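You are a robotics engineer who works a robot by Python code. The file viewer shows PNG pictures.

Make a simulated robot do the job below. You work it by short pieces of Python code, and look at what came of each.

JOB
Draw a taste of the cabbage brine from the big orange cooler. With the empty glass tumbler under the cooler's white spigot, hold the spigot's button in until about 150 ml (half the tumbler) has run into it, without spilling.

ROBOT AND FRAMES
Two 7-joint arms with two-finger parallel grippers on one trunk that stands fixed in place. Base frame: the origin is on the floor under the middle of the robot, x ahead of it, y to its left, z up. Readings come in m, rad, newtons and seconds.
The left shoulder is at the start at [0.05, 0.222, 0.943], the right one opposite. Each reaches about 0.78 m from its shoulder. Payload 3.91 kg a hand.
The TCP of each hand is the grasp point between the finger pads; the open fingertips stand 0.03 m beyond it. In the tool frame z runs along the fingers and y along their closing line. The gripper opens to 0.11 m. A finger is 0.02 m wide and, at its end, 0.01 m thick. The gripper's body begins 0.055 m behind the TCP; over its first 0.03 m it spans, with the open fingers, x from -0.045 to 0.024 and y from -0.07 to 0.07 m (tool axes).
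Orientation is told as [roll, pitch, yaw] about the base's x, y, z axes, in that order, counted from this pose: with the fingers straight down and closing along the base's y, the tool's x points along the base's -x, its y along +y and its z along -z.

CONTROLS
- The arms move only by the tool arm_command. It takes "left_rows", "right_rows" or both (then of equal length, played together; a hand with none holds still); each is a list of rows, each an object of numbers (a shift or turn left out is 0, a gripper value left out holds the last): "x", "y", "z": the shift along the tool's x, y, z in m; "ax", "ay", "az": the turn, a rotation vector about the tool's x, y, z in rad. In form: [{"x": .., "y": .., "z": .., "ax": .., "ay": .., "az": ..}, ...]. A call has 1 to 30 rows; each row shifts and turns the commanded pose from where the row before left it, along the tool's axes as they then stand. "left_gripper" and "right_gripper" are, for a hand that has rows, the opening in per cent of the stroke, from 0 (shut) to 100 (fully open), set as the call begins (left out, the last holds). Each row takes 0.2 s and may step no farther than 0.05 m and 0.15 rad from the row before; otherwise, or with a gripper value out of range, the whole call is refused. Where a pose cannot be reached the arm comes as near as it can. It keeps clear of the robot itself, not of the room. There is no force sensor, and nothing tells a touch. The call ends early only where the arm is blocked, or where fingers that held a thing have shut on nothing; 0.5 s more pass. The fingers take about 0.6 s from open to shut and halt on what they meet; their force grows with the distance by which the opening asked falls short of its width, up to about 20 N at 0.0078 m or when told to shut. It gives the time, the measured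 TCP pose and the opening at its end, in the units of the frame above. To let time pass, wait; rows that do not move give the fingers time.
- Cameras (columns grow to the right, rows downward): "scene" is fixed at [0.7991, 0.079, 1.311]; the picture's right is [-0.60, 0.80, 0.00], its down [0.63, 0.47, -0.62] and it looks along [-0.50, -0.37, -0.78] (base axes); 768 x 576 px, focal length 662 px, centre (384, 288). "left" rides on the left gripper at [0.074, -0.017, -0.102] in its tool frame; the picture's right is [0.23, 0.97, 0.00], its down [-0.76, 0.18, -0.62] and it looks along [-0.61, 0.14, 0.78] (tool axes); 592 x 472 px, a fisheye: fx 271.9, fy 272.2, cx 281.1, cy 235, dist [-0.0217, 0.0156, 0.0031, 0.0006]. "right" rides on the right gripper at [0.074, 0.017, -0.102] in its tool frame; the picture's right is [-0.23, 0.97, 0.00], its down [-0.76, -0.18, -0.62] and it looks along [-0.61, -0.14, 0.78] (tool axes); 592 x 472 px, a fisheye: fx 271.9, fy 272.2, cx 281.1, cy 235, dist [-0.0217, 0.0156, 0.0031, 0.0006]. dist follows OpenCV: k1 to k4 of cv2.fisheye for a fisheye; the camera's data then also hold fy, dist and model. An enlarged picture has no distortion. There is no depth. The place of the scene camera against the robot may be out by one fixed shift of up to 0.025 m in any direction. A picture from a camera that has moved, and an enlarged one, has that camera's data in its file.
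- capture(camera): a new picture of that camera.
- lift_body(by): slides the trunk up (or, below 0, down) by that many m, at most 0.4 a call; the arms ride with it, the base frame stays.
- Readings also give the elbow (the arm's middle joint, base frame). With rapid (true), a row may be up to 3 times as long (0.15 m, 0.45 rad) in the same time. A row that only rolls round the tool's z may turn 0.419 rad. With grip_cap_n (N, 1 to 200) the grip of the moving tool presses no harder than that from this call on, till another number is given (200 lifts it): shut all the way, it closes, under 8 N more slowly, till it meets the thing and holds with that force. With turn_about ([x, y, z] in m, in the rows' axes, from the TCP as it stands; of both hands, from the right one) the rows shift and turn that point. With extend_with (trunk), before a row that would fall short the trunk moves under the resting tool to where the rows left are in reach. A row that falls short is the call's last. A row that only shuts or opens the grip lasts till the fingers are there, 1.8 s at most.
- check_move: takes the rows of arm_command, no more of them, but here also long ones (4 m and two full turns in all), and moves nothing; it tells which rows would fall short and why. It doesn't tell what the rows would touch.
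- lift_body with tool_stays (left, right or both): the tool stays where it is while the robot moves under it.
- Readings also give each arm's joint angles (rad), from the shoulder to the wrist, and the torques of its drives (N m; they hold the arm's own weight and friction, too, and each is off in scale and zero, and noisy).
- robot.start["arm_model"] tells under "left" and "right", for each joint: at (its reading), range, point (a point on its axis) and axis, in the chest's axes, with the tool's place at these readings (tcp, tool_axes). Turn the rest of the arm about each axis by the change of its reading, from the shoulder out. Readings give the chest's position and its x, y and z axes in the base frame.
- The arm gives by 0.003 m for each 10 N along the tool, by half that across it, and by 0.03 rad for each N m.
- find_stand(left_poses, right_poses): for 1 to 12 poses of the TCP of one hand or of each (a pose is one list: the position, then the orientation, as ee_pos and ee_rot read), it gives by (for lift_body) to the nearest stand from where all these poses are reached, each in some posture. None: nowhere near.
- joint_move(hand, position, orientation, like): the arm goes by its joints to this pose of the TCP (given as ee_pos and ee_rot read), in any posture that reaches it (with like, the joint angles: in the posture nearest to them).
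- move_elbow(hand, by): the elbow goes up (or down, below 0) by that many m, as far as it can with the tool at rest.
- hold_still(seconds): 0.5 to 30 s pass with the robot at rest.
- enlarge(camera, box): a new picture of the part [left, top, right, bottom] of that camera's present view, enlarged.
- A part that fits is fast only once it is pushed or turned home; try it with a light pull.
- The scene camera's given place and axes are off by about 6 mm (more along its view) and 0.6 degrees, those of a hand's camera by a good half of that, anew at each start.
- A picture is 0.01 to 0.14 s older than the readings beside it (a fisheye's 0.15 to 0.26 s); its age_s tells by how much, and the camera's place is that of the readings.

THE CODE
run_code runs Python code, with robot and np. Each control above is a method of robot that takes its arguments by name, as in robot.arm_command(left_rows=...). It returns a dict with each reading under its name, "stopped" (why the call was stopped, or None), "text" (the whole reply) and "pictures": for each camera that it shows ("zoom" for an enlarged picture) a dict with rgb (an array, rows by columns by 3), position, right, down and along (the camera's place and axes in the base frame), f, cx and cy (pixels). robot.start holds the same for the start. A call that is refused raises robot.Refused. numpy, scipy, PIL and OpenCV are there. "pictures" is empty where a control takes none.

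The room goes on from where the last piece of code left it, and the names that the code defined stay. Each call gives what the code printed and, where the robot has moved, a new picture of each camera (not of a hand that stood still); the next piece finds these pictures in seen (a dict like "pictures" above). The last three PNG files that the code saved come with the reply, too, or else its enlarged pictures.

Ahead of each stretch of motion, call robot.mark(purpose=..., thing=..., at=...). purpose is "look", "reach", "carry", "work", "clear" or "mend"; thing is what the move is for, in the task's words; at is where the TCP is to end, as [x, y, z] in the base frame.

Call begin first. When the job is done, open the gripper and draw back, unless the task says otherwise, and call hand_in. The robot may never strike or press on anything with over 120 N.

Request:
begin()

```text
The code runs in /workdir/runs/start0.
time_s: 0.0
left_ee_pos: [0.4753, 0.019, 0.9141]
left_ee_rot: [0.001, 0.0, 0.001]
left_grip_width: 0.1098
left_joint angles: [1.791, 0.178, -1.347, 1.255, -1.44, 1.883, -2.019]
left_joint torques: [15.84, -0.39, 5.36, -0.53, 0.08, 0.01, -0.07]
left_elbow: [0.3387, 0.2544, 1.0119]
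right_ee_pos: [0.395, -0.3957, 0.9371]
right_ee_rot: [0.0, 0.0, -0.001]
right_grip_width: 0.1101
right_joint angles: [2.073, 1.227, -1.587, 1.649, -1.353, 2.011, -2.672]
right_joint torques: [8.46, -4.55, 5.42, -0.83, 0.0, 0.08, -0.01]
right_elbow: [0.1558, -0.4958, 1.001]
trunk travel left (down, up): [-0.185, 0.297]
chest position: [-0.0001, -0.0005, 0.9439]
chest axes: [[1.0, 0.0002, 0.0], [-0.0002, 1.0, 0.0], [0.0, 0.0, 1.0]]
at 0 s; pictures: scene, right, left
```

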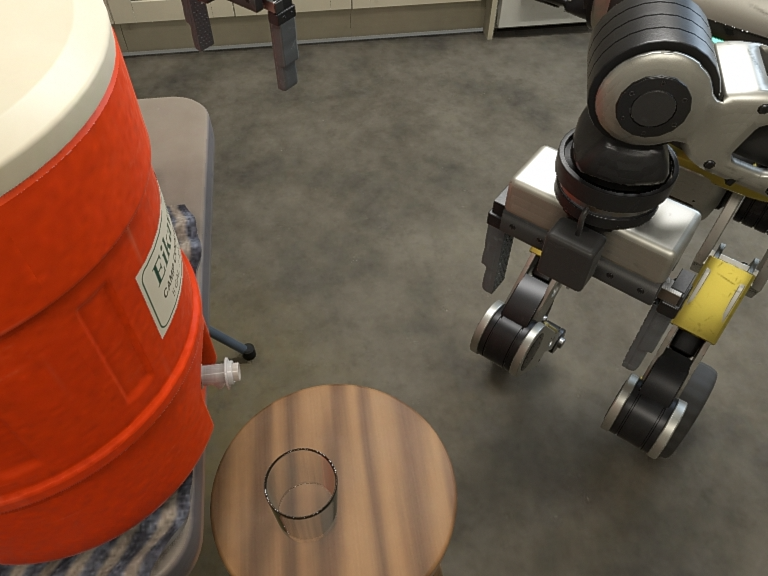

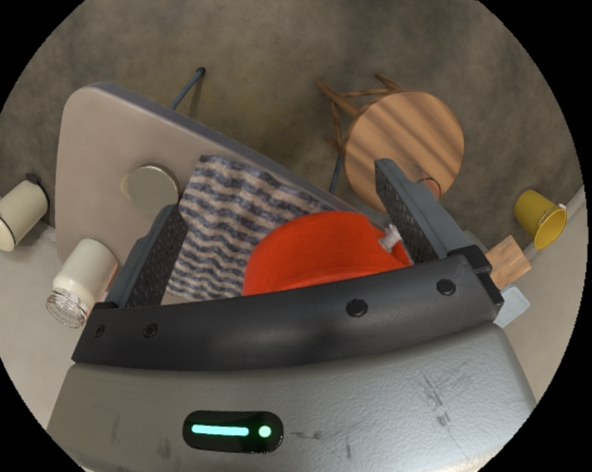

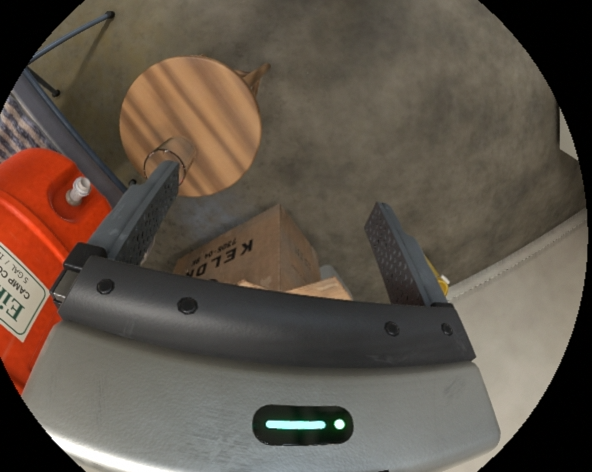

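```python
import json
st=robot.start
for k,v in st.items():
    if k not in('pictures','text'): print(k,v)
for k,p in st['pictures'].items():
    print(k,{a:b for a,b in p.items() if a!='rgb'})
z1=robot.enlarge(camera='scene',box=[170,330,290,420])
z2=robot.enlarge(camera='scene',box=[220,430,380,550])
z3=robot.enlarge(camera='left',box=[30,110,210,250])
print(z1['text'])
for z in (z1,z2,z3): print({a:b for a,b in z['pictures']['zoom'].items() if a!='rgb'}, z['pictures']['zoom']['rgb'].shape)
```

```text
stopped None
time_s 0.0
left_ee_pos [0.4753, 0.019, 0.9141]
left_ee_rot [0.001, 0.0, 0.001]
left_grip_width 0.1098
left_joint angles [1.791, 0.178, -1.347, 1.255, -1.44, 1.883, -2.019]
left_joint torques [15.84, -0.39, 5.36, -0.53, 0.08, 0.01, -0.07]
left_elbow [0.3387, 0.2544, 1.0119]
right_ee_pos [0.395, -0.3957, 0.9371]
right_ee_rot [0.0, 0.0, -0.001]
right_grip_width 0.1101
right_joint angles [2.073, 1.227, -1.587, 1.649, -1.353, 2.011, -2.672]
right_joint torques [8.46, -4.55, 5.42, -0.83, 0.0, 0.08, -0.01]
right_elbow [0.1558, -0.4958, 1.001]
trunk travel left (down, up) [-0.185, 0.297]
chest position [-0.0001, -0.0005, 0.9439]
chest axes [[1.0, 0.0002, 0.0], [-0.0002, 1.0, 0.0], [0.0, 0.0, 1.0]]
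arm_model {'left': {'at': [1.78984, 0.17785, -1.34687, 1.25489, -1.43972, 1.88408, -2.01935], 'range': [[-1.15192, 2.96706], [-0.40143, 2.56563], [-2.56563, 2.56563], [0.03491, 2.51327], [-2.86234, 2.86234], [-2.00713, 2.00713], [-3.00197, 3.00197]], 'point': [[0.05, 0.1578, 0.0], [0.05, 0.2222, 0.0], [0.1358, 0.238, 0.0191], [0.3383, 0.2557, 0.0687], [0.3939, 0.186, 0.0996], [0.4747, 0.0182, 0.16], [0.4747, 0.0182, 0.105]], 'axis': [[0.0, -1.0, 0.0], [-0.2173, 0.0, 0.9761], [-0.9607, -0.1769, -0.2139], [0.2503, -0.2186, -0.9432], [-0.4126, 0.8572, -0.3082], [0.901, 0.4338, 0.0], [0.0, 0.0, 1.0]], 'slides': [False, False, False, False, False, False, False], 'tcp': [0.4747, 0.0181, -0.03], 'tool_axes': [[-1.0, -0.0001, 0.0], [-0.0001, 1.0, 0.0], [0.0, 0.0, -1.0]]}, 'right': {'at': [2.0738, 1.22644, -1.5872, 1.64899, -1.35211, 2.00992, -2.67158], 'range': [[-1.15192, 2.96706], [-0.40143, 2.56563], [-2.56563, 2.56563], [0.03491, 2.51327], [-2.86234, 2.86234], [-2.00713, 2.00713], [-3.00197, 3.00197]], 'point': [[0.05, -0.1578, 0.0], [0.05, -0.2222, 0.0], [0.0764, -0.3063, 0.0145], [0.1547, -0.4956, 0.0572], [0.2362, -0.4761, 0.1003], [0.3943, -0.3958, 0.1836], [0.3943, -0.3958, 0.1286]], 'axis': [[0.0, -1.0, 0.0], [0.482, 0.0, -0.8762], [0.2958, -0.9413, 0.1627], [-0.4684, 0.0056, 0.8835], [0.8069, 0.4101, 0.4252], [-0.453, 0.8915, -0.0002], [0.0001, -0.0002, -1.0]], 'slides': [False, False, False, False, False, False, False], 'tcp': [0.3943, -0.3958, -0.0064], 'tool_axes': [[-1.0, -0.0001, -0.0001], [-0.0001, 1.0, -0.0002], [0.0001, -0.0002, -1.0]]}}
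scene {'position': array([0.7991, 0.079 , 1.311 ]), 'right': array([-0.5989,  0.8008,  0.    ]), 'down': array([ 0.6272,  0.4691, -0.6217]), 'along': array([-0.4979, -0.3724, -0.7832]), 'f': 662.5, 'cx': 384.0, 'cy': 288.0, 'age_s': 0.073}
right {'position': array([ 0.3206, -0.3791,  1.0389]), 'right': array([ 2.269e-01,  9.739e-01, -2.000e-04]), 'down': array([ 0.7614, -0.1773,  0.6235]), 'along': array([ 0.6072, -0.1416, -0.7818]), 'f': 271.9, 'cx': 281.1, 'cy': 235.0, 'fy': 272.2, 'dist': array([-0.0217,  0.0156,  0.0031,  0.0006]), 'model': 'fisheye', 'age_s': 0.223}
left {'position': array([4.0020e-01, 6.0000e-04, 1.0143e+00]), 'right': array([-2.270e-01,  9.739e-01,  3.000e-04]), 'down': array([0.7614, 0.1773, 0.6235]), 'along': array([ 0.6072,  0.1417, -0.7818]), 'f': 271.9, 'cx': 281.1, 'cy': 235.0, 'fy': 272.2, 'dist': array([-0.0217,  0.0156,  0.0031,  0.0006]), 'model': 'fisheye', 'age_s': 0.2}
6.40 times; it has an f, cx and cy of its own
{'position': array([0.7991, 0.079 , 1.311 ]), 'right': array([-0.5989,  0.8008,  0.    ]), 'down': array([ 0.6272,  0.4691, -0.6217]), 'along': array([-0.4979, -0.3724, -0.7832]), 'f': 4239.8, 'cx': 1369.6, 'cy': -268.8, 'age_s': 0.073} (576, 768, 3)
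{'position': array([0.7991, 0.079 , 1.311 ]), 'right': array([-0.5989,  0.8008,  0.    ]), 'down': array([ 0.6272,  0.4691, -0.6217]), 'along': array([-0.4979, -0.3724, -0.7832]), 'f': 3179.9, 'cx': 787.2, 'cy': -681.6, 'age_s': 0.073} (576, 768, 3)
{'position': array([4.0020e-01, 6.0000e-04, 1.0143e+00]), 'right': array([-2.270e-01,  9.739e-01,  3.000e-04]), 'down': array([0.7614, 0.1773, 0.6235]), 'along': array([ 0.6072,  0.1417, -0.7818]), 'f': 481.2, 'cx': 721.1, 'cy': 455.9, 'age_s': 0.2} (592, 592, 3)
at 0 s; pictures: 002_zoom.png, 003_zoom.png, 004_zoom.png
```

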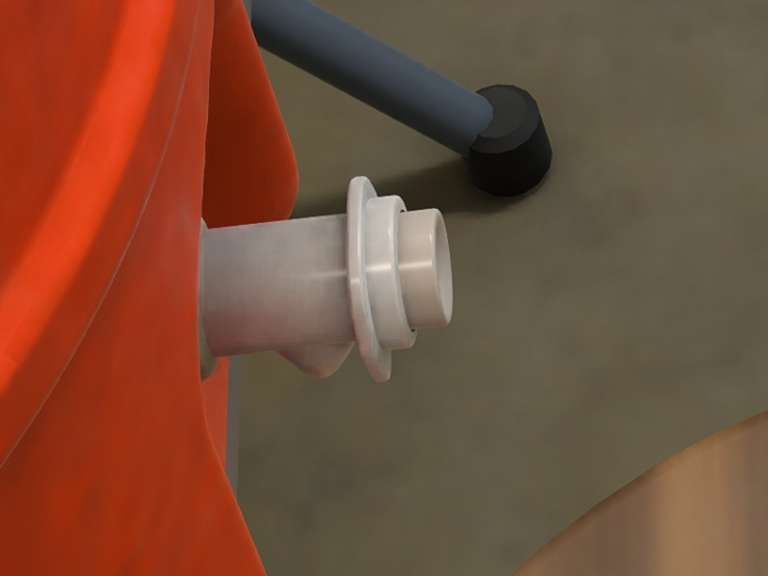

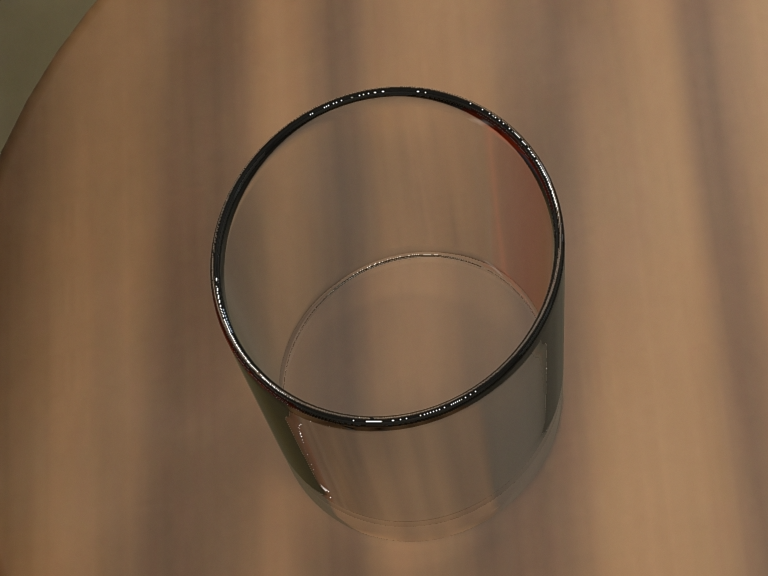

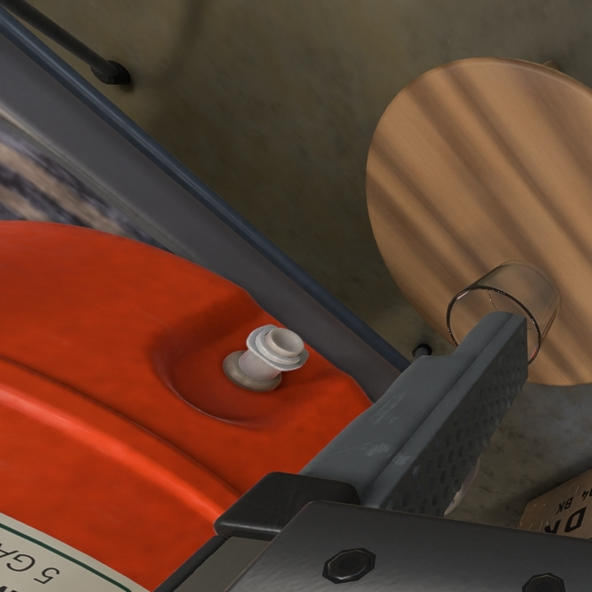

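```python
import cv2
from PIL import Image
from scipy.spatial.transform import Rotation as Rot
from scipy.optimize import least_squares
def Z(cam,box):
    return robot.enlarge(camera=cam,box=box)['pictures']['zoom']
S1=z1['pictures']['zoom'];S2=z2['pictures']['zoom'];L0=z3['pictures']['zoom']
L1=Z('left',[50,160,110,220])
L2=Z('left',[130,120,210,200])
R1=Z('right',[360,160,460,260])
P0=st['pictures']
def ray(p,uv):
    u,v=uv
    x=(u-p['cx'])/p['f'];y=(v-p['cy'])/p.get('fy',p['f'])
    if p.get('model')=='fisheye':
        td=np.hypot(x,y);t=td;k=p['dist']
        for i in range(20):
            t=td/(1+k[0]*t**2+k[1]*t**4+k[2]*t**6+k[3]*t**8)
        d=np.array([np.sin(t)*x/td,np.sin(t)*y/td,np.cos(t)])
    else: d=np.array([x,y,1.])
    w=d[0]*np.array(p['right'])+d[1]*np.array(p['down'])+d[2]*np.array(p['along'])
    return np.array(p['position']),w/np.linalg.norm(w)
def proj(p,X):
    X=np.asarray(X,float)-p['position']
    x=X@p['right'];y=X@p['down'];z=X@p['along']
    if p.get('model')=='fisheye':
        r=np.hypot(x,y);t=np.arctan2(r,z);k=p['dist']
        td=t*(1+k[0]*t**2+k[1]*t**4+k[2]*t**6+k[3]*t**8)
        return np.stack([p['cx']+p['f']*td*x/r,p['cy']+p['fy']*td*y/r],-1)
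    return np.stack([p['cx']+p['f']*x/z,p['cy']+p['f']*y/z],-1)
def tri(*obs):
    A=np.zeros((3,3));b=np.zeros(3);rs=[ray(*o) for o in obs]
    for o,d in rs:
        M=np.eye(3)-np.outer(d,d);A+=M;b+=M@o
    X=np.linalg.solve(A,b)
    return X,[float(np.linalg.norm(np.cross(X-o,d))) for o,d in rs]
def onz(p,uv,z):
    o,d=ray(p,uv);return o+d*(z-o[2])/d[2]
np.set_printoptions(precision=4,suppress=True)
```

```text
at 0 s; pictures: 005_zoom.png, 006_zoom.png, 007_zoom.png
```

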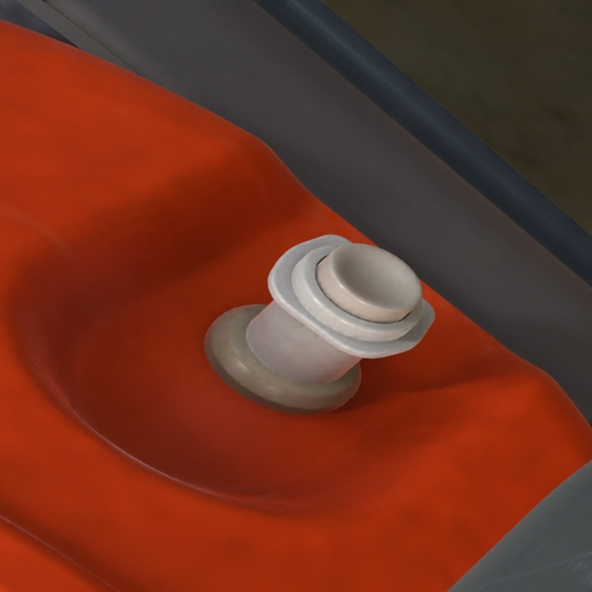

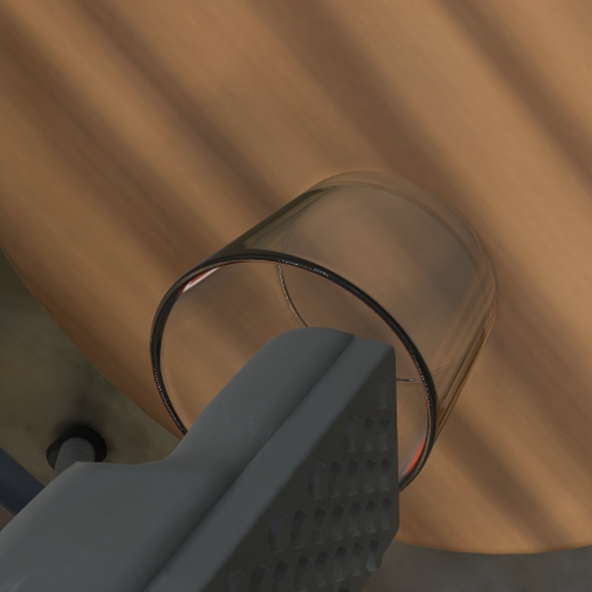

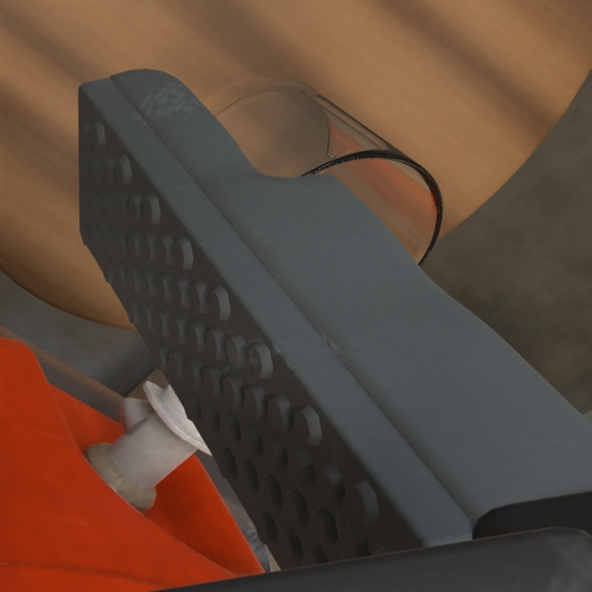

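```python
print('button',tri((S1,(444,268)),(L1,(376,277))))
print('glass rim',tri((S2,(388,258)),(L2,(294,385))))
for nm,tcp in(('L',st['left_ee_pos']),('R',st['right_ee_pos'])):
    for s in(-1,1):
        print(nm,s,proj(P0['scene'],np.array(tcp)+[0,s*0.06,-0.03]))
C1=Z('scene',[460,220,580,310]);C2=Z('scene',[590,295,710,385]);C3=Z('scene',[170,0,320,112])
```

```text
button (array([ 0.602 , -0.2536,  0.7161]), [0.0036873514463244277, 0.0036873514463243756])
glass rim (array([ 0.6255, -0.1625,  0.602 ]), [0.003452695452020858, 0.003452695452020672])
L -1 [503.9633 295.3875]
L 1 [643.247  371.3076]
R -1 [211.8968  53.9579]
R 1 [295.1932  93.892 ]
at 0 s; pictures: 008_zoom.png, 009_zoom.png, 010_zoom.png
```

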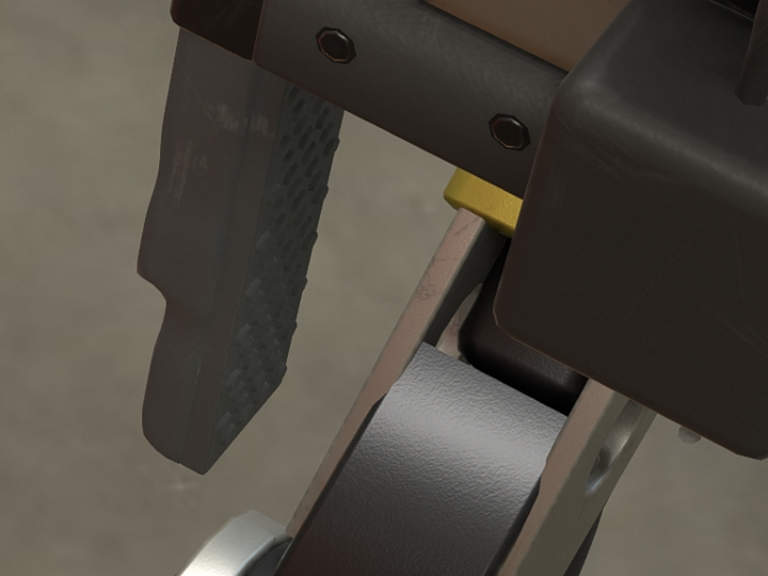

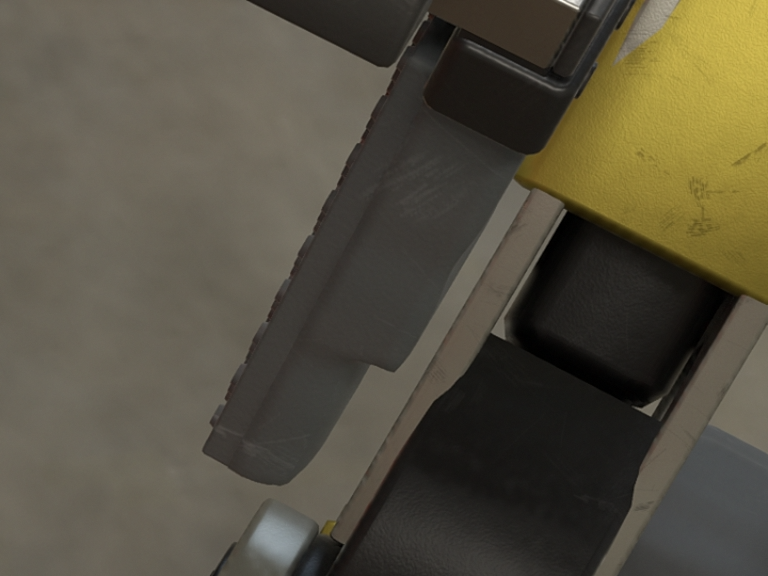

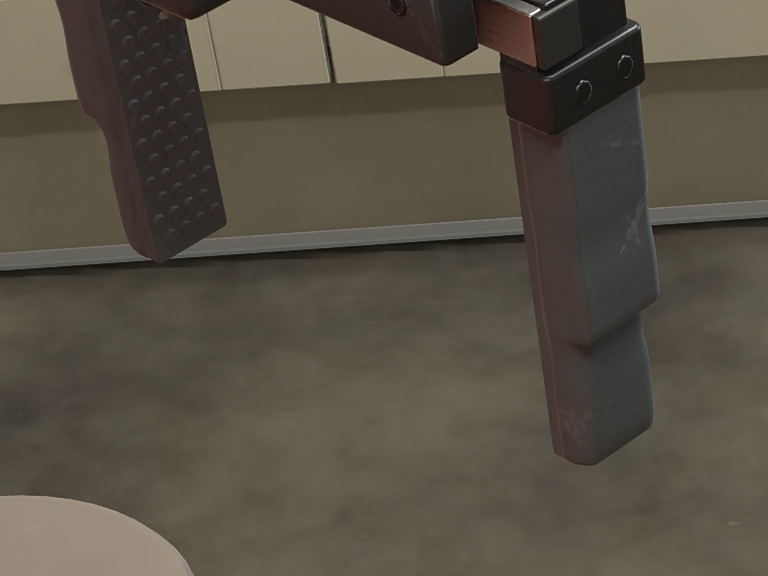

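```python
Lp=np.array(st['left_ee_pos']);Rp=np.array(st['right_ee_pos'])
cal=[(C1,(205,474),Lp+[.01,-.055,-.03]),(C1,(284,378),Lp+[-.01,-.055,-.03]),(C2,(202,452),Lp+[.01,.055,-.03]),
(C3,(162,263),Rp+[.01,-.055,-.03]),(C3,(228,224),Rp+[-.01,-.055,-.03]),(C3,(553,453),Rp+[.01,.055,-.03])]
def adj(p,x):
    q=dict(p);Rr=Rot.from_rotvec(x[3:6]).as_matrix()
    q['position']=p['position']+x[:3]
    for k in('right','down','along'):q[k]=Rr@p[k]
    return q
def res(x):
    r=[(proj(adj(p,x),X)-uv)/p['f']*0.55/0.0008 for p,uv,X in cal]
    return np.concatenate(r+[x[:3]/0.015,x[3:]/0.008])
s=least_squares(res,np.zeros(6));print(s.x,s.fun);xs=s.x
print('button',tri((adj(S1,xs),(444,268)),(L1,(376,277))))
print('glass rim',tri((adj(S2,xs),(388,258)),(L2,(294,385))))
S3=Z('scene',[190,370,480,576]);L3=Z('left',[110,45,280,205]);R2=Z('right',[310,65,480,235])
```

```text
[ 0.      0.0136 -0.0084 -0.0045  0.002   0.0036] [ 0.6261  0.7339  1.0226  0.321  -0.9902 -0.6255 -0.2165  0.3218  0.5157
 -0.299  -0.9272 -0.441   0.002   0.9082 -0.5575 -0.5668  0.2464  0.455 ]
button (array([ 0.6016, -0.2467,  0.7154]), [0.0022229042364022926, 0.0022229042364022926])
glass rim (array([ 0.6256, -0.157 ,  0.6004]), [0.002307612823008151, 0.0023076128230082415])
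at 0 s; pictures: 011_zoom.png, 012_zoom.png, 013_zoom.png
```

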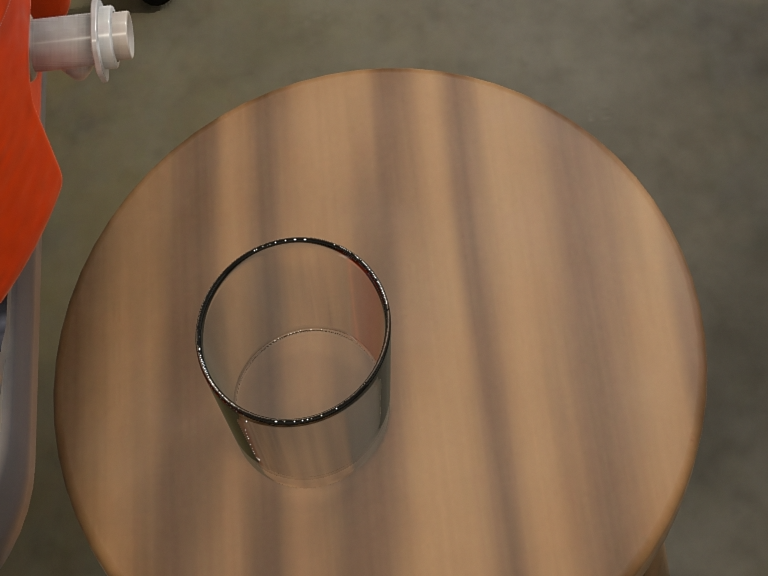

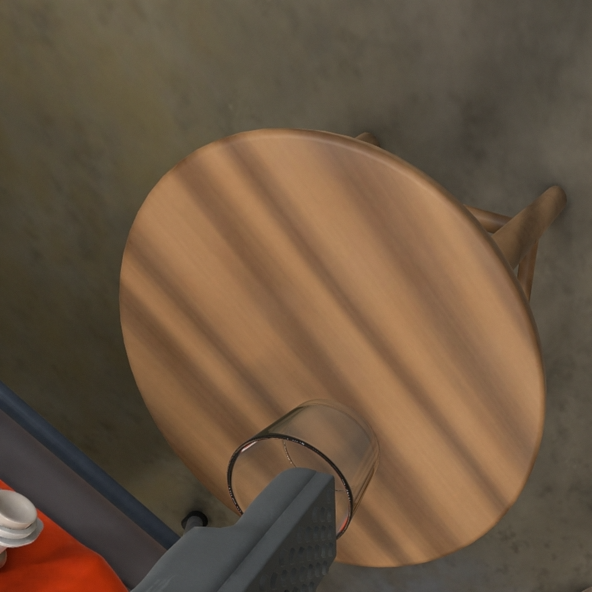

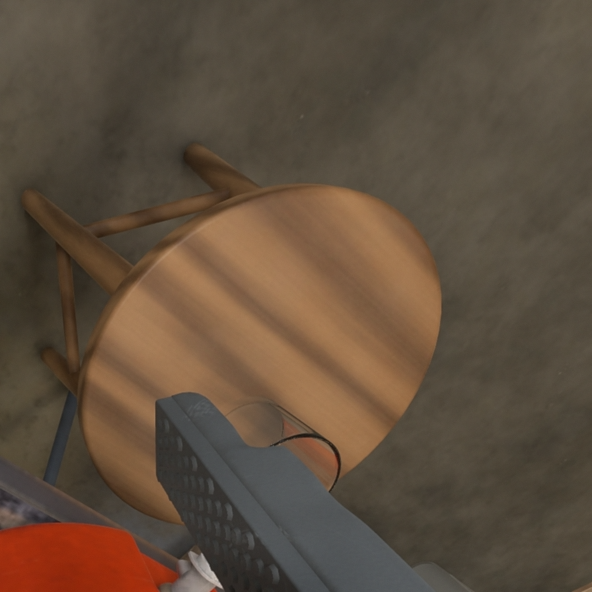

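```python
def circ(c,r,n=(0,0,1),N=720):
    n=np.array(n,float);n/=np.linalg.norm(n)
    a=np.cross(n,[0,0,1.]) if abs(n[2])<.9 else np.cross(n,[1.,0,0]);a/=np.linalg.norm(a);b=np.cross(n,a)
    t=np.linspace(0,2*np.pi,N+1)[:,None]
    return np.array(c)+r*(np.cos(t)*a+np.sin(t)*b)
def cres(p,pts,c,r,n=(0,0,1)):
    uv=proj(p,circ(c,r,n,180));A=uv[:-1];B=uv[1:];out=[]
    for q in np.array(pts,float):
        d=B-A;t=np.clip(((q-A)*d).sum(1)/(d*d).sum(1),0,1);e=q-(A+t[:,None]*d);dd=np.linalg.norm(e,axis=1);i=dd.argmin()
        out.append(dd[i]*np.sign(d[i,0]*e[i,1]-d[i,1]*e[i,0]))
    return np.array(out)
rimS=[(390,87),(300,113),(240,176),(211,265),(222,330),(280,401),(370,431),(460,411),(535,338),(565,240),(541,160),(480,107)]
rimL=[(255,251),(200,264),(163,301),(150,352),(160,397),(178,429),(320,266),(385,312),(425,364),(438,415),(427,460),(404,489)]
rimR=[(375,149),(410,157),(436,183),(443,212),(434,245),(330,161)]
stS=[(400,68),(270,92),(160,159),(85,268),(54,390),(68,500),(100,570),(520,95),(620,160),(690,273),(707,375),(690,480)]
stL=[(275,128),(200,149),(143,205),(120,300),(140,395),(190,480),(400,566),(480,537),(530,470),(545,395)]
stR=[(320,184),(400,213),(441,300),(420,385),(370,455),(130,505),(88,450)]
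botS=[(420,542),(350,527),(500,513),(550,455)]
botL=[(365,171),(420,185),(470,228),(496,290),(330,178)]
btS=[(438,209),(447,235),(453,290),(449,322)]
btL=[(352,243),(385,251),(412,273),(422,295),(412,313)]
def res2(x):
    a=x[:6];b=x[6:12];c=x[12:18];g=x[18:22];s_=x[22:26];rb=x[26];bt=x[27:30]
    r=[res(a),b[:3]/0.002,b[3:]/0.004,c[:3]/0.002,c[3:]/0.004]
    r+=[cres(adj(S2,a),rimS,g[:3],g[3])/2,cres(adj(L2,b),rimL,g[:3],g[3])/2,cres(adj(R1,c),rimR,g[:3],g[3])/2]
    r+=[cres(adj(S3,a),stS,s_[:3],s_[3])/3,cres(adj(L3,b),stL,s_[:3],s_[3])/3,cres(adj(R2,c),stR,s_[:3],s_[3])/3]
    cb=[g[0],g[1],s_[2]+0.004]
    r+=[cres(adj(S2,a),botS,cb,rb)/5,cres(adj(L2,b),botL,cb,rb)/5]
    r+=[(proj(adj(S1,a),bt)-(444,268))/3,(proj(adj(L1,b),bt)-(376,277))/3]
    return np.concatenate(r)
x0=np.r_[xs,np.zeros(12),.6256,-.157,.6,.04,.57,-.15,.51,.15,.035,.6,-.247,.715]
s=least_squares(res2,x0,x_scale=0.01);X=s.x
print('scene',X[:6]);print('left',X[6:12]);print('right',X[12:18]);print('rim',X[18:22]);print('stool',X[22:26]);print('rb',X[26],'btn',X[27:30]);print(s.fun.round(1))
xs,xl,xr=X[:6],X[6:12],X[12:18]
```

```text
scene [ 0.0023  0.0128 -0.009  -0.003   0.0063  0.0028]
left [ 0.0014  0.0006 -0.0022  0.0053  0.0005  0.0007]
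right [ 0.0005 -0.0001 -0.0008 -0.0017 -0.     -0.0004]
rim [ 0.6249 -0.1535  0.6041  0.0404]
stool [ 0.5837 -0.1477  0.5071  0.1518]
rb 0.03480859563650136 btn [ 0.6016 -0.2446  0.7143]
[ 0.6  0.8  1.   0.5 -1.2 -0.6 -0.2  0.4  0.5 -0.1 -0.9 -0.2  0.2  0.9
 -0.6 -0.4  0.8  0.4  0.7  0.3 -1.1  1.3  0.1  0.2  0.3 -0.  -0.4 -0.4
 -0.  -0.1  0.4  1.6 -0.5 -0.6 -0.6 -0.5  0.8  1.  -1.4 -0.3  0.1 -0.6
  0.8 -0.  -1.  -0.1  0.4  0.5  0.4 -0.7  0.6  0.8 -0.1 -0.   1.   0.1
 -0.9 -0.1  0.5 -0.7 -0.1 -0.2  0.4 -1.  -0.6 -0.1  0.5 -0.8 -0.2 -0.4
 -0.3  0.3  0.6  0.1 -0.1 -0.2  0.3  1.8 -0.4 -0.3 -0.7  0.1  1.1 -0.
  0.1  0.2  0.8  0.1  0.1  0.1  0.2 -0.1  0.2  0.  -0.2 -0.4 -0.1  0.2
 -0.3 -0.4  0.6 -0. ]
at 0 s; pictures: none, as the robot has not moved
```

```python
sS1=adj(S1,xs);lL1=adj(L1,xl);rR1=adj(R1,xr);sP=adj(P0['scene'],xs);lP=adj(P0['left'],xl);rP=adj(P0['right'],xr)
zb=0.7143
for nm,uv in dict(face=(444,268),btnbase=(408,271),collar=(402,272),flange=(372,279),body1=(348,279),body0=(212,292),ear1=(361,177),ear2=(383,381)).items(): print(nm,onz(sS1,uv,zb))
for nm,uv in dict(face=(376,277),ring=(284,357),flange=(352,296)).items(): print(nm,onz(lL1,uv,zb))
print('ring',tri((lL1,(284,357)),(rR1,(121,478))))
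print('spout',tri((sS1,(318,358)),(rR1,(133,413))))
S4=Z('scene',[0,0,400,576]);L4=Z('left',[0,40,200,300]);R3=Z('right',[220,150,420,300])
```

```text
face [ 0.6017 -0.2444  0.7143]
btnbase [ 0.6056 -0.2486  0.7143]
collar [ 0.6063 -0.2493  0.7143]
flange [ 0.6101 -0.2522  0.7143]
body1 [ 0.6125 -0.2553  0.7143]
body0 [ 0.6273 -0.271   0.7143]
ear1 [ 0.5974 -0.2676  0.7143]
ear2 [ 0.6224 -0.2373  0.7143]
face [ 0.6017 -0.2451  0.7143]
ring [ 0.6313 -0.2751  0.7143]
flange [ 0.6086 -0.2525  0.7143]
ring (array([ 0.6323, -0.2755,  0.7145]), [0.0008966247465599597, 0.0008966247465599878])
spout (array([ 0.6205, -0.2631,  0.6929]), [0.002355041977268181, 0.0023550419772683804])
at 0 s; pictures: 014_zoom.png, 015_zoom.png, 016_zoom.png
```

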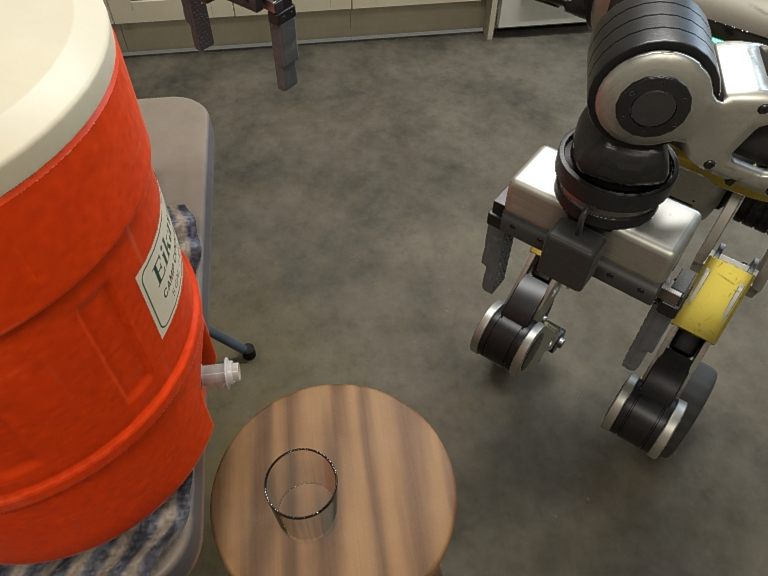

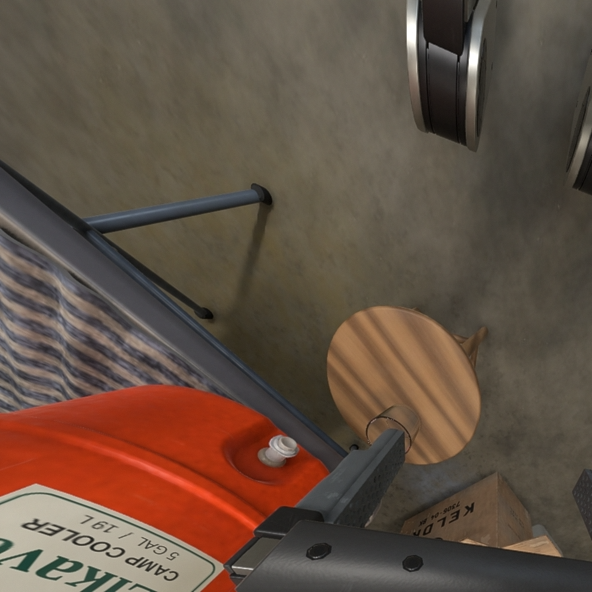

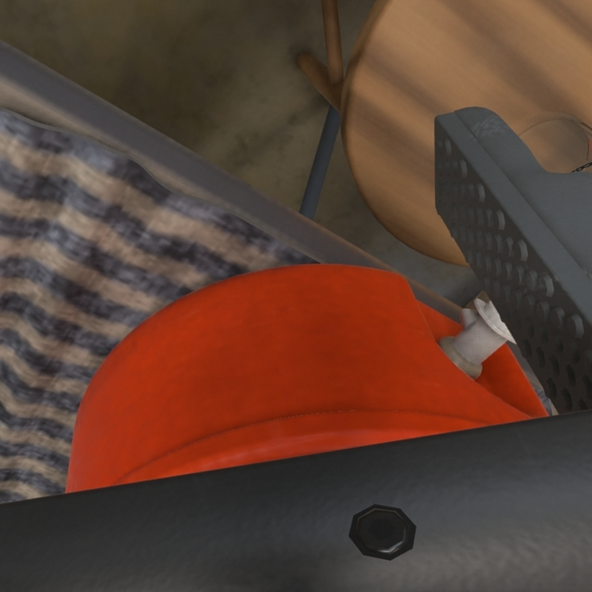

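```python
S5=Z('scene',[130,340,290,576]);L5=Z('left',[0,60,140,210]);R4=Z('right',[60,70,340,230])
```

```text
at 0 s; pictures: 017_zoom.png, 018_zoom.png, 019_zoom.png
```

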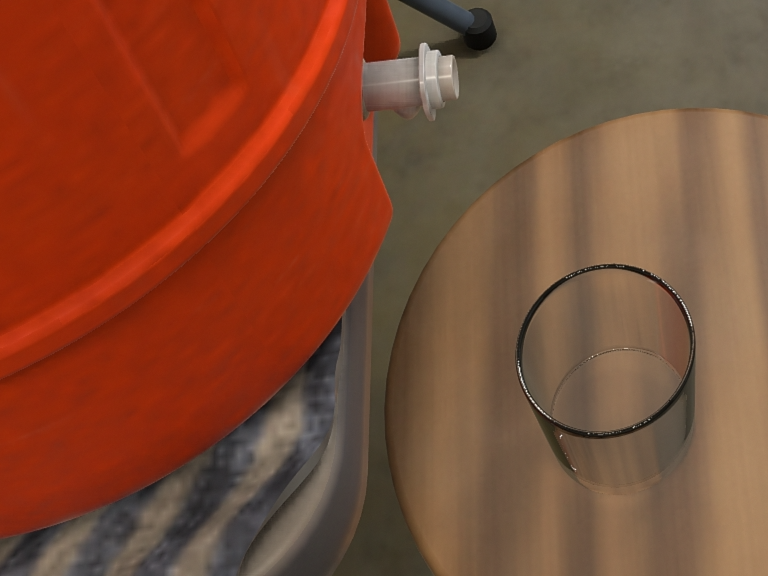

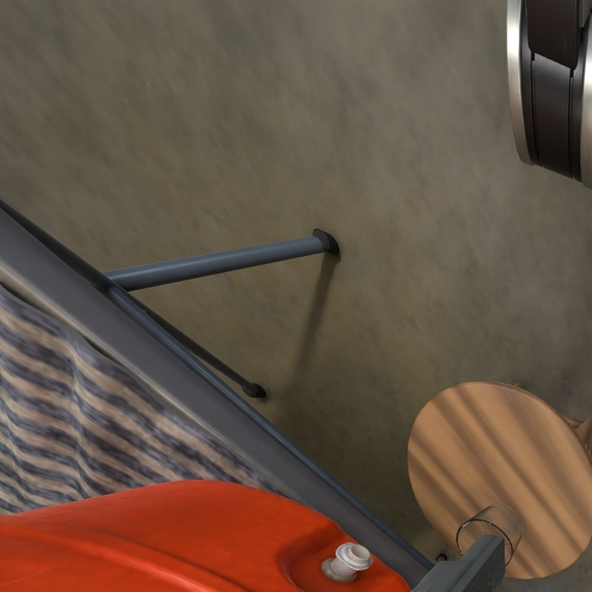

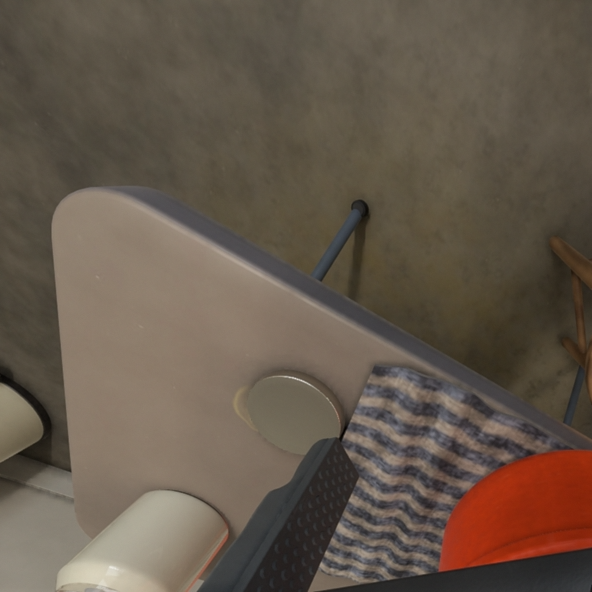

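```python
sS5=adj(S5,xs);lL5=adj(L5,xl);rR4=adj(R4,xr);lL0=adj(L0,xl);rR3=adj(R3,xr);lL4=adj(L4,xl)
print('foot',tri((sP,(249,353)),(lL5,(327,243)),(rR4,(360,208))))
print('towel corner',tri((sP,(186,205)),(rR4,(374,366))))
print('recess corner near',tri((sS1,(298,185)),(lL1,(265,145)),(rR3,(409,280))))
print('recess corner far',tri((sS5,(393,210)),(lL1,(548,374))))
def plane(p,a,b):
    o,d1=ray(p,a);_,d2=ray(p,b);n=np.cross(d1,d2);n/=np.linalg.norm(n);return n,n@o
def line2(A,B,x):
    n1,d1=A;n2,d2=B;d=np.cross(n1,n2);d/=np.linalg.norm(d)
    return np.linalg.solve(np.array([n1,n2,[1,0,0]]),[d1,d2,x]),d
for z in(0.62,0.64,0.66,0.68):
    print(z,'scene sil',onz(sP,(214,140),z),onz(sS5,(374,280),z),onz(sS5,(368,470),z))
    print('   left top',onz(lL5,(0,265),z),onz(lL0,(170,235),z),'bot',onz(lL5,(0,213),z),onz(lL0,(400,370),z))
    print('   right top',onz(rR4,(160,212),z),onz(rR4,(540,425),z),'bot',onz(rR4,(165,193),z),onz(rR4,(580,432),z))
```

```text
foot (array([ 0.3017, -0.6854, -0.0182]), [0.0027439611664067253, 0.0016569867338122716, 0.0014564608222529338])
towel corner (array([ 0.4359, -0.5293,  0.6603]), [0.003594515683268325, 0.0035945156832684353])
recess corner near (array([ 0.5941, -0.2949,  0.6787]), [0.0019739369126852233, 0.0033471068037261875, 0.0024118085594483597])
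recess corner far (array([ 0.6516, -0.2406,  0.674 ]), [0.0013789905713605857, 0.0013789905713604722])
0.62 scene sil [ 0.2824 -0.6401  0.62  ] [ 0.6677 -0.2524  0.62  ] [ 0.7283 -0.1921  0.62  ]
   left top [ 0.4414 -0.5403  0.62  ] [ 0.5906 -0.3816  0.62  ] bot [ 0.4067 -0.5114  0.62  ] [ 0.674  -0.2326  0.62  ]
   right top [ 0.2758 -0.6763  0.62  ] [ 0.5677 -0.3791  0.62  ] bot [ 0.2653 -0.6618  0.62  ] [ 0.5891 -0.3315  0.62  ]
0.64 scene sil [ 0.2976 -0.6186  0.64  ] [ 0.6717 -0.2423  0.64  ] [ 0.7304 -0.1838  0.64  ]
   left top [ 0.4394 -0.5127  0.64  ] [ 0.581  -0.3621  0.64  ] bot [ 0.4065 -0.4853  0.64  ] [ 0.6601 -0.2207  0.64  ]
   right top [ 0.278  -0.6621  0.64  ] [ 0.5559 -0.3791  0.64  ] bot [ 0.268  -0.6483  0.64  ] [ 0.5762 -0.3338  0.64  ]
0.66 scene sil [ 0.3128 -0.5971  0.66  ] [ 0.6756 -0.2322  0.66  ] [ 0.7326 -0.1754  0.66  ]
   left top [ 0.4374 -0.4851  0.66  ] [ 0.5713 -0.3426  0.66  ] bot [ 0.4062 -0.4591  0.66  ] [ 0.6462 -0.2087  0.66  ]
   right top [ 0.2802 -0.6479  0.66  ] [ 0.5441 -0.3791  0.66  ] bot [ 0.2707 -0.6348  0.66  ] [ 0.5634 -0.3361  0.66  ]
0.68 scene sil [ 0.328  -0.5757  0.68  ] [ 0.6795 -0.2221  0.68  ] [ 0.7347 -0.1671  0.68  ]
   left top [ 0.4353 -0.4574  0.68  ] [ 0.5617 -0.3231  0.68  ] bot [ 0.406 -0.433  0.68 ] [ 0.6323 -0.1968  0.68  ]
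   right top [ 0.2823 -0.6337  0.68  ] [ 0.5323 -0.3791  0.68  ] bot [ 0.2734 -0.6212  0.68  ] [ 0.5506 -0.3384  0.68  ]
at 0 s; pictures: none, as the robot has not moved
```

```python
S6=Z('scene',[200,360,248,396]);R5=Z('right',[372,218,408,254]);S7=Z('scene',[470,100,730,380])
```

```text
at 0 s; pictures: 020_zoom.png, 021_zoom.png, 022_zoom.png
```

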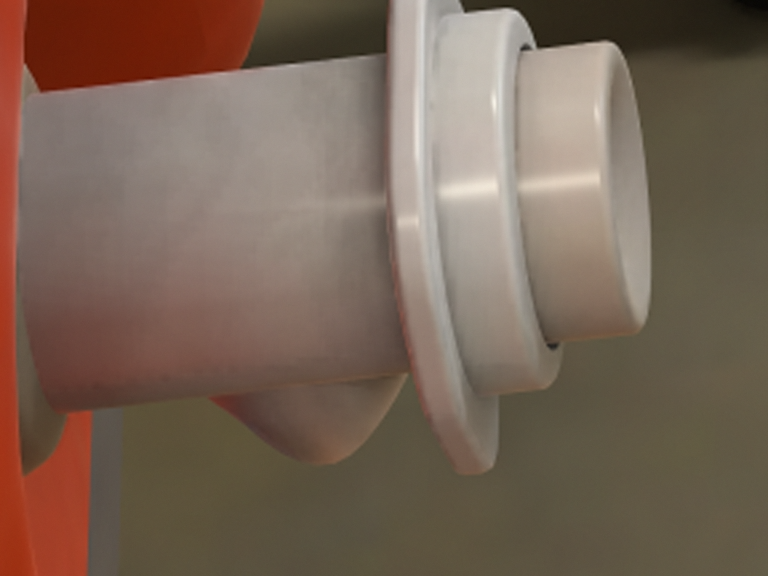

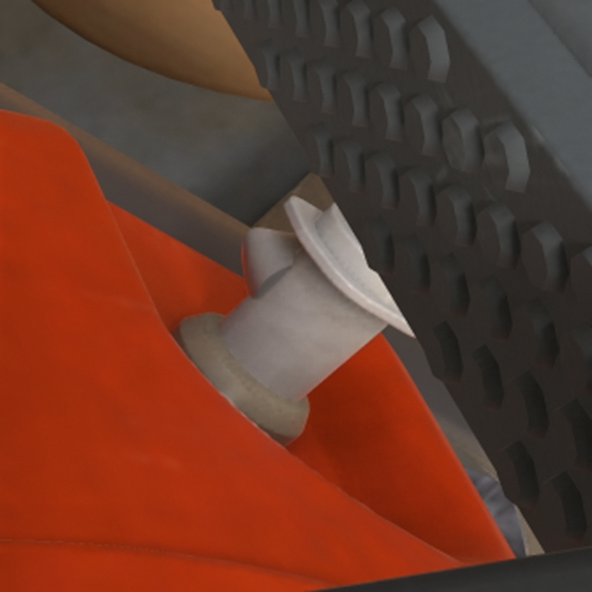

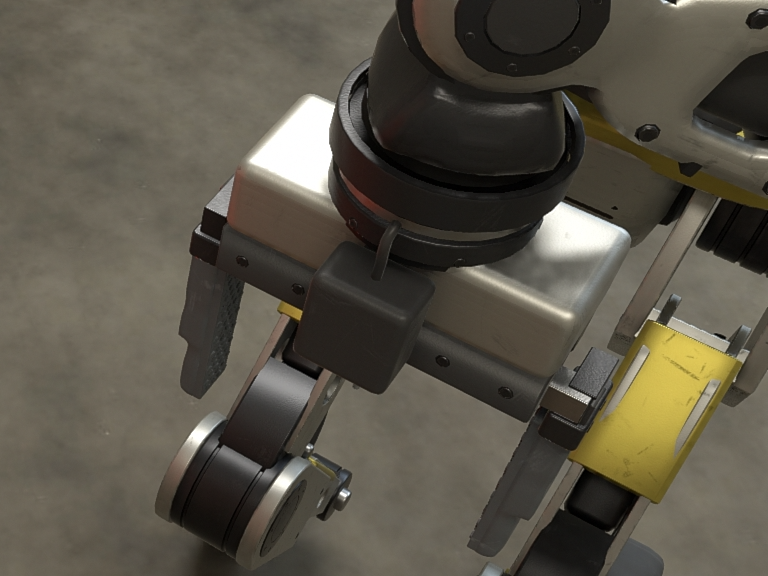

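```python
nv=np.array([1,-1,0])/2**.5;tv=np.array([1,1,0])/2**.5;zv=np.array([0,0,1.])
def W(n,t,z):return n*nv+t*tv+z*zv
def NT(p):p=np.asarray(p);return np.array([p@nv,p@tv,p[2]])
sS6=adj(S6,xs);rR5=adj(R5,xr)
def hullres(p,P,pts,off=(0,0)):
    h=cv2.convexHull((proj(p,P)+off).astype(np.float32),returnPoints=False)[:,0]
    uv=(proj(p,P)+off)[np.r_[h,h[0]]];A=uv[:-1];B=uv[1:];out=[]
    for q in np.array(pts,float):
        d=B-A;t=np.clip(((q-A)*d).sum(1)/((d*d).sum(1)+1e-12),0,1);e=q-(A+t[:,None]*d);dd=np.linalg.norm(e,axis=1);i=dd.argmin()
        out.append(dd[i]*np.sign(d[i,0]*e[i,1]-d[i,1]*e[i,0]))
    return np.array(out)
def r3(x):
    n,z,al,r,rb,ov,ou,ov2,tap=x
    ax=-np.sin(al)*nv-np.cos(al)*zv;c=W(n,.2524,z)
    P=np.r_[circ(c,r,ax,60),circ(c-ax*0.02,r+tap,ax,60)]
    Bd=np.r_[circ(W(.61,.2524,.7143),rb,nv,60),circ(W(.642,.2524,.7143),rb,nv,60)]
    return np.r_[hullres(sS6,P,[(213,397),(255,431),(295,458),(325,464),(355,452),(385,415),(405,375)],(0,ov))/2,
      hullres(sS6,Bd,[(50,92),(380,54),(70,412),(400,374)],(0,ov))/2,
      hullres(rR5,P,[(294,232),(270,228),(252,227),(243,245),(244,270),(251,294)],(ou,ov2))/1.5,
      hullres(rR5,Bd,[(226,320),(250,296),(305,396),(385,328)],(ou,ov2))/1.5,ou/5,ov2/5,tap/0.001]
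for a0 in(.2,.5,.8):
    s=least_squares(r3,[.62,.695,a0,.007,.0105,0,0,0,0],x_scale=[.001,.001,.1,.001,.001,2,2,2,.001]);print(s.x,np.degrees(s.x[2]),s.cost)
print(s.fun.round(1))
print('btn dia',np.linalg.norm(onz(sS6,(610,42),zb)-onz(sS6,(635,334),zb))*0.84, 'btn len',NT(onz(sS6,(628,188),zb)),NT(onz(sS6,(543,196),zb)))
```

```text
[  0.6209   0.6926   0.4105   0.0049   0.0102  -3.3641 -13.3579  10.8244
  -0.0006] 23.520934291238973 40.24829039606184
[  0.6209   0.6926   0.4105   0.0049   0.0102  -3.3641 -13.3579  10.8245
  -0.0006] 23.521744606057386 40.24829058405663
[  0.6209   0.6926   0.4105   0.0049   0.0102  -3.3642 -13.3576  10.8242
  -0.0006] 23.519592646018257 40.2482906706871
[ 0.2 -0.1  1.6  1.   0.7  2.4 -1.5  0.7  1.  -0.9 -1.6 -0.5 -0.6 -4.4
 -2.7 -2.6  1.5  3.   1.7 -1.5 -1.2 -2.7  2.2 -0.6]
btn dia 0.018862156922849132 btn len [0.5984 0.2525 0.7143] [0.6038 0.2523 0.7143]
at 0 s; pictures: none, as the robot has not moved
```

```python
from scipy.spatial.transform import Slerp
R0=np.diag([-1.,1,-1])
def RM(rpy):return Rot.from_euler('xyz',rpy).as_matrix()@R0
def RPY(R):return Rot.from_matrix(R@R0.T).as_euler('xyz')
def side(yaw,pitch,roll=0): # pitch = degrees below horizontal; camera below at roll 0
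    return RM([0,-np.radians(90-pitch),np.radians(yaw)])@Rot.from_rotvec([0,0,np.radians(roll)]).as_matrix()
def pose(r,h):return np.array(r[h+'_ee_pos']),RM(r[h+'_ee_rot'])
def torows(p,R,wps):
    rows=[]
    for q,Q in wps:
        d=R.T@(q-p);w=Rot.from_matrix(R.T@Q).as_rotvec()
        rows.append(dict(zip(('x','y','z','ax','ay','az'),map(float,np.r_[d,w]))));p,R=q,Q
    return rows
def prof(N,a=0.25):
    u=(np.arange(N)+.5)/N;v=np.minimum(1,np.minimum(u,1-u)/a);v=np.sin(v*np.pi/2);return np.cumsum(v)/v.sum()
def path(ctrl,Ra,Rb,N,rend=1.0,rstart=0.0):
    from math import comb
    ctrl=np.array(ctrl);k=len(ctrl)-1;u=np.linspace(0,1,400)
    B=sum(comb(k,i)*(u**i*(1-u)**(k-i))[:,None]*ctrl[i] for i in range(k+1))
    L=np.r_[0,np.cumsum(np.linalg.norm(np.diff(B,axis=0),axis=1))];L/=L[-1]
    sl=Slerp([0,1],Rot.from_matrix([Ra,Rb]))
    return [(np.array([np.interp(s,L,B[:,j]) for j in range(3)]),sl(np.clip((s-rstart)/(rend-rstart),0,1)).as_matrix()) for s in prof(N)]
def mx(rows):return max(np.linalg.norm([r['x'],r['y'],r['z']]) for r in rows),max(np.linalg.norm([r['ax'],r['ay'],r['az']]) for r in rows)
G0=np.array([.6249,-.1535,.58]);G1=W(.600,.2524,.58)
Rg=side(-18,35);pre=G0-Rg[:,2]*0.11
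p,R=pose(st,'right')
w1=path([p,[.43,-.2,.82],pre-Rg[:,2]*0.05,pre],R,Rg,16)
rows=torows(p,R,w1);print(mx(rows))
Rw=side(15,35);Pw=np.array([.46,-.29,.62])
print(robot.check_move(right_rows=torows(p,R,w1+[(G0,Rg),(G1,Rg),(G1-Rg[:,2]*.09,Rg),(Pw,Rw)]))['text'])
p,R=pose(st,'left')
for roll in(0,90,-90):
    Rl=side(-45,0,roll);print(roll,Rl[:,0])
    w=path([p,W(.50,.2524,.7143)],R,Rl,22)+[(W(.58,.2524,.7143),Rl)]
    print(mx(torows(p,R,w)),robot.check_move(left_rows=torows(p,R,w))['text'])
im=sP['rgb'].copy()
for z,r in((.604,.04),(.56,.036),(.51,.035)):
    cv2.polylines(im,[proj(sP,circ([G1[0],G1[1],z],r)).astype(np.int32)],True,(0,255,0),1)
Image.fromarray(im).save('a.png')
```

```text
(np.float64(0.033573707211487454), np.float64(0.07663670128271745))
right hand would fall short: row 20 (row 20: joint 3, 5 at its end (1 is at the shoulder); short by 0.088 m and 0.506 rad; another posture of the arm reaches the last pose; with extend_with the robot looks for a place from which the rows are in reach)
0 [-0.  0. -1.]
(np.float64(0.07999999999999993), np.float64(0.09533023483806438)) left hand would fall short: row 16, 17, 18, 19, 20, 21, 22, 23 (row 16: joint 5 at its end (1 is at the shoulder); short by 0.018 m and 0.105 rad; another posture of the arm reaches the last pose; with extend_with the robot looks for a place from which the rows are in reach)
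90 [ 0.7071  0.7071 -0.    ]
(np.float64(0.07999999999999992), np.float64(0.1438957736709034)) left hand would fall short: row 17, 18, 19, 20, 21, 22, 23 (row 17: joint 2, 3, 5 at its end (1 is at the shoulder); short by 0.016 m and 0.14 rad; another posture of the arm reaches the last pose; with extend_with the robot looks for a place from which the rows are in reach)
-90 [-0.7071 -0.7071 -0.    ]
(np.float64(0.07999999999999993), np.float64(0.09531860975960625)) every row is in reach
at 0 s; pictures: scene, a.png
```

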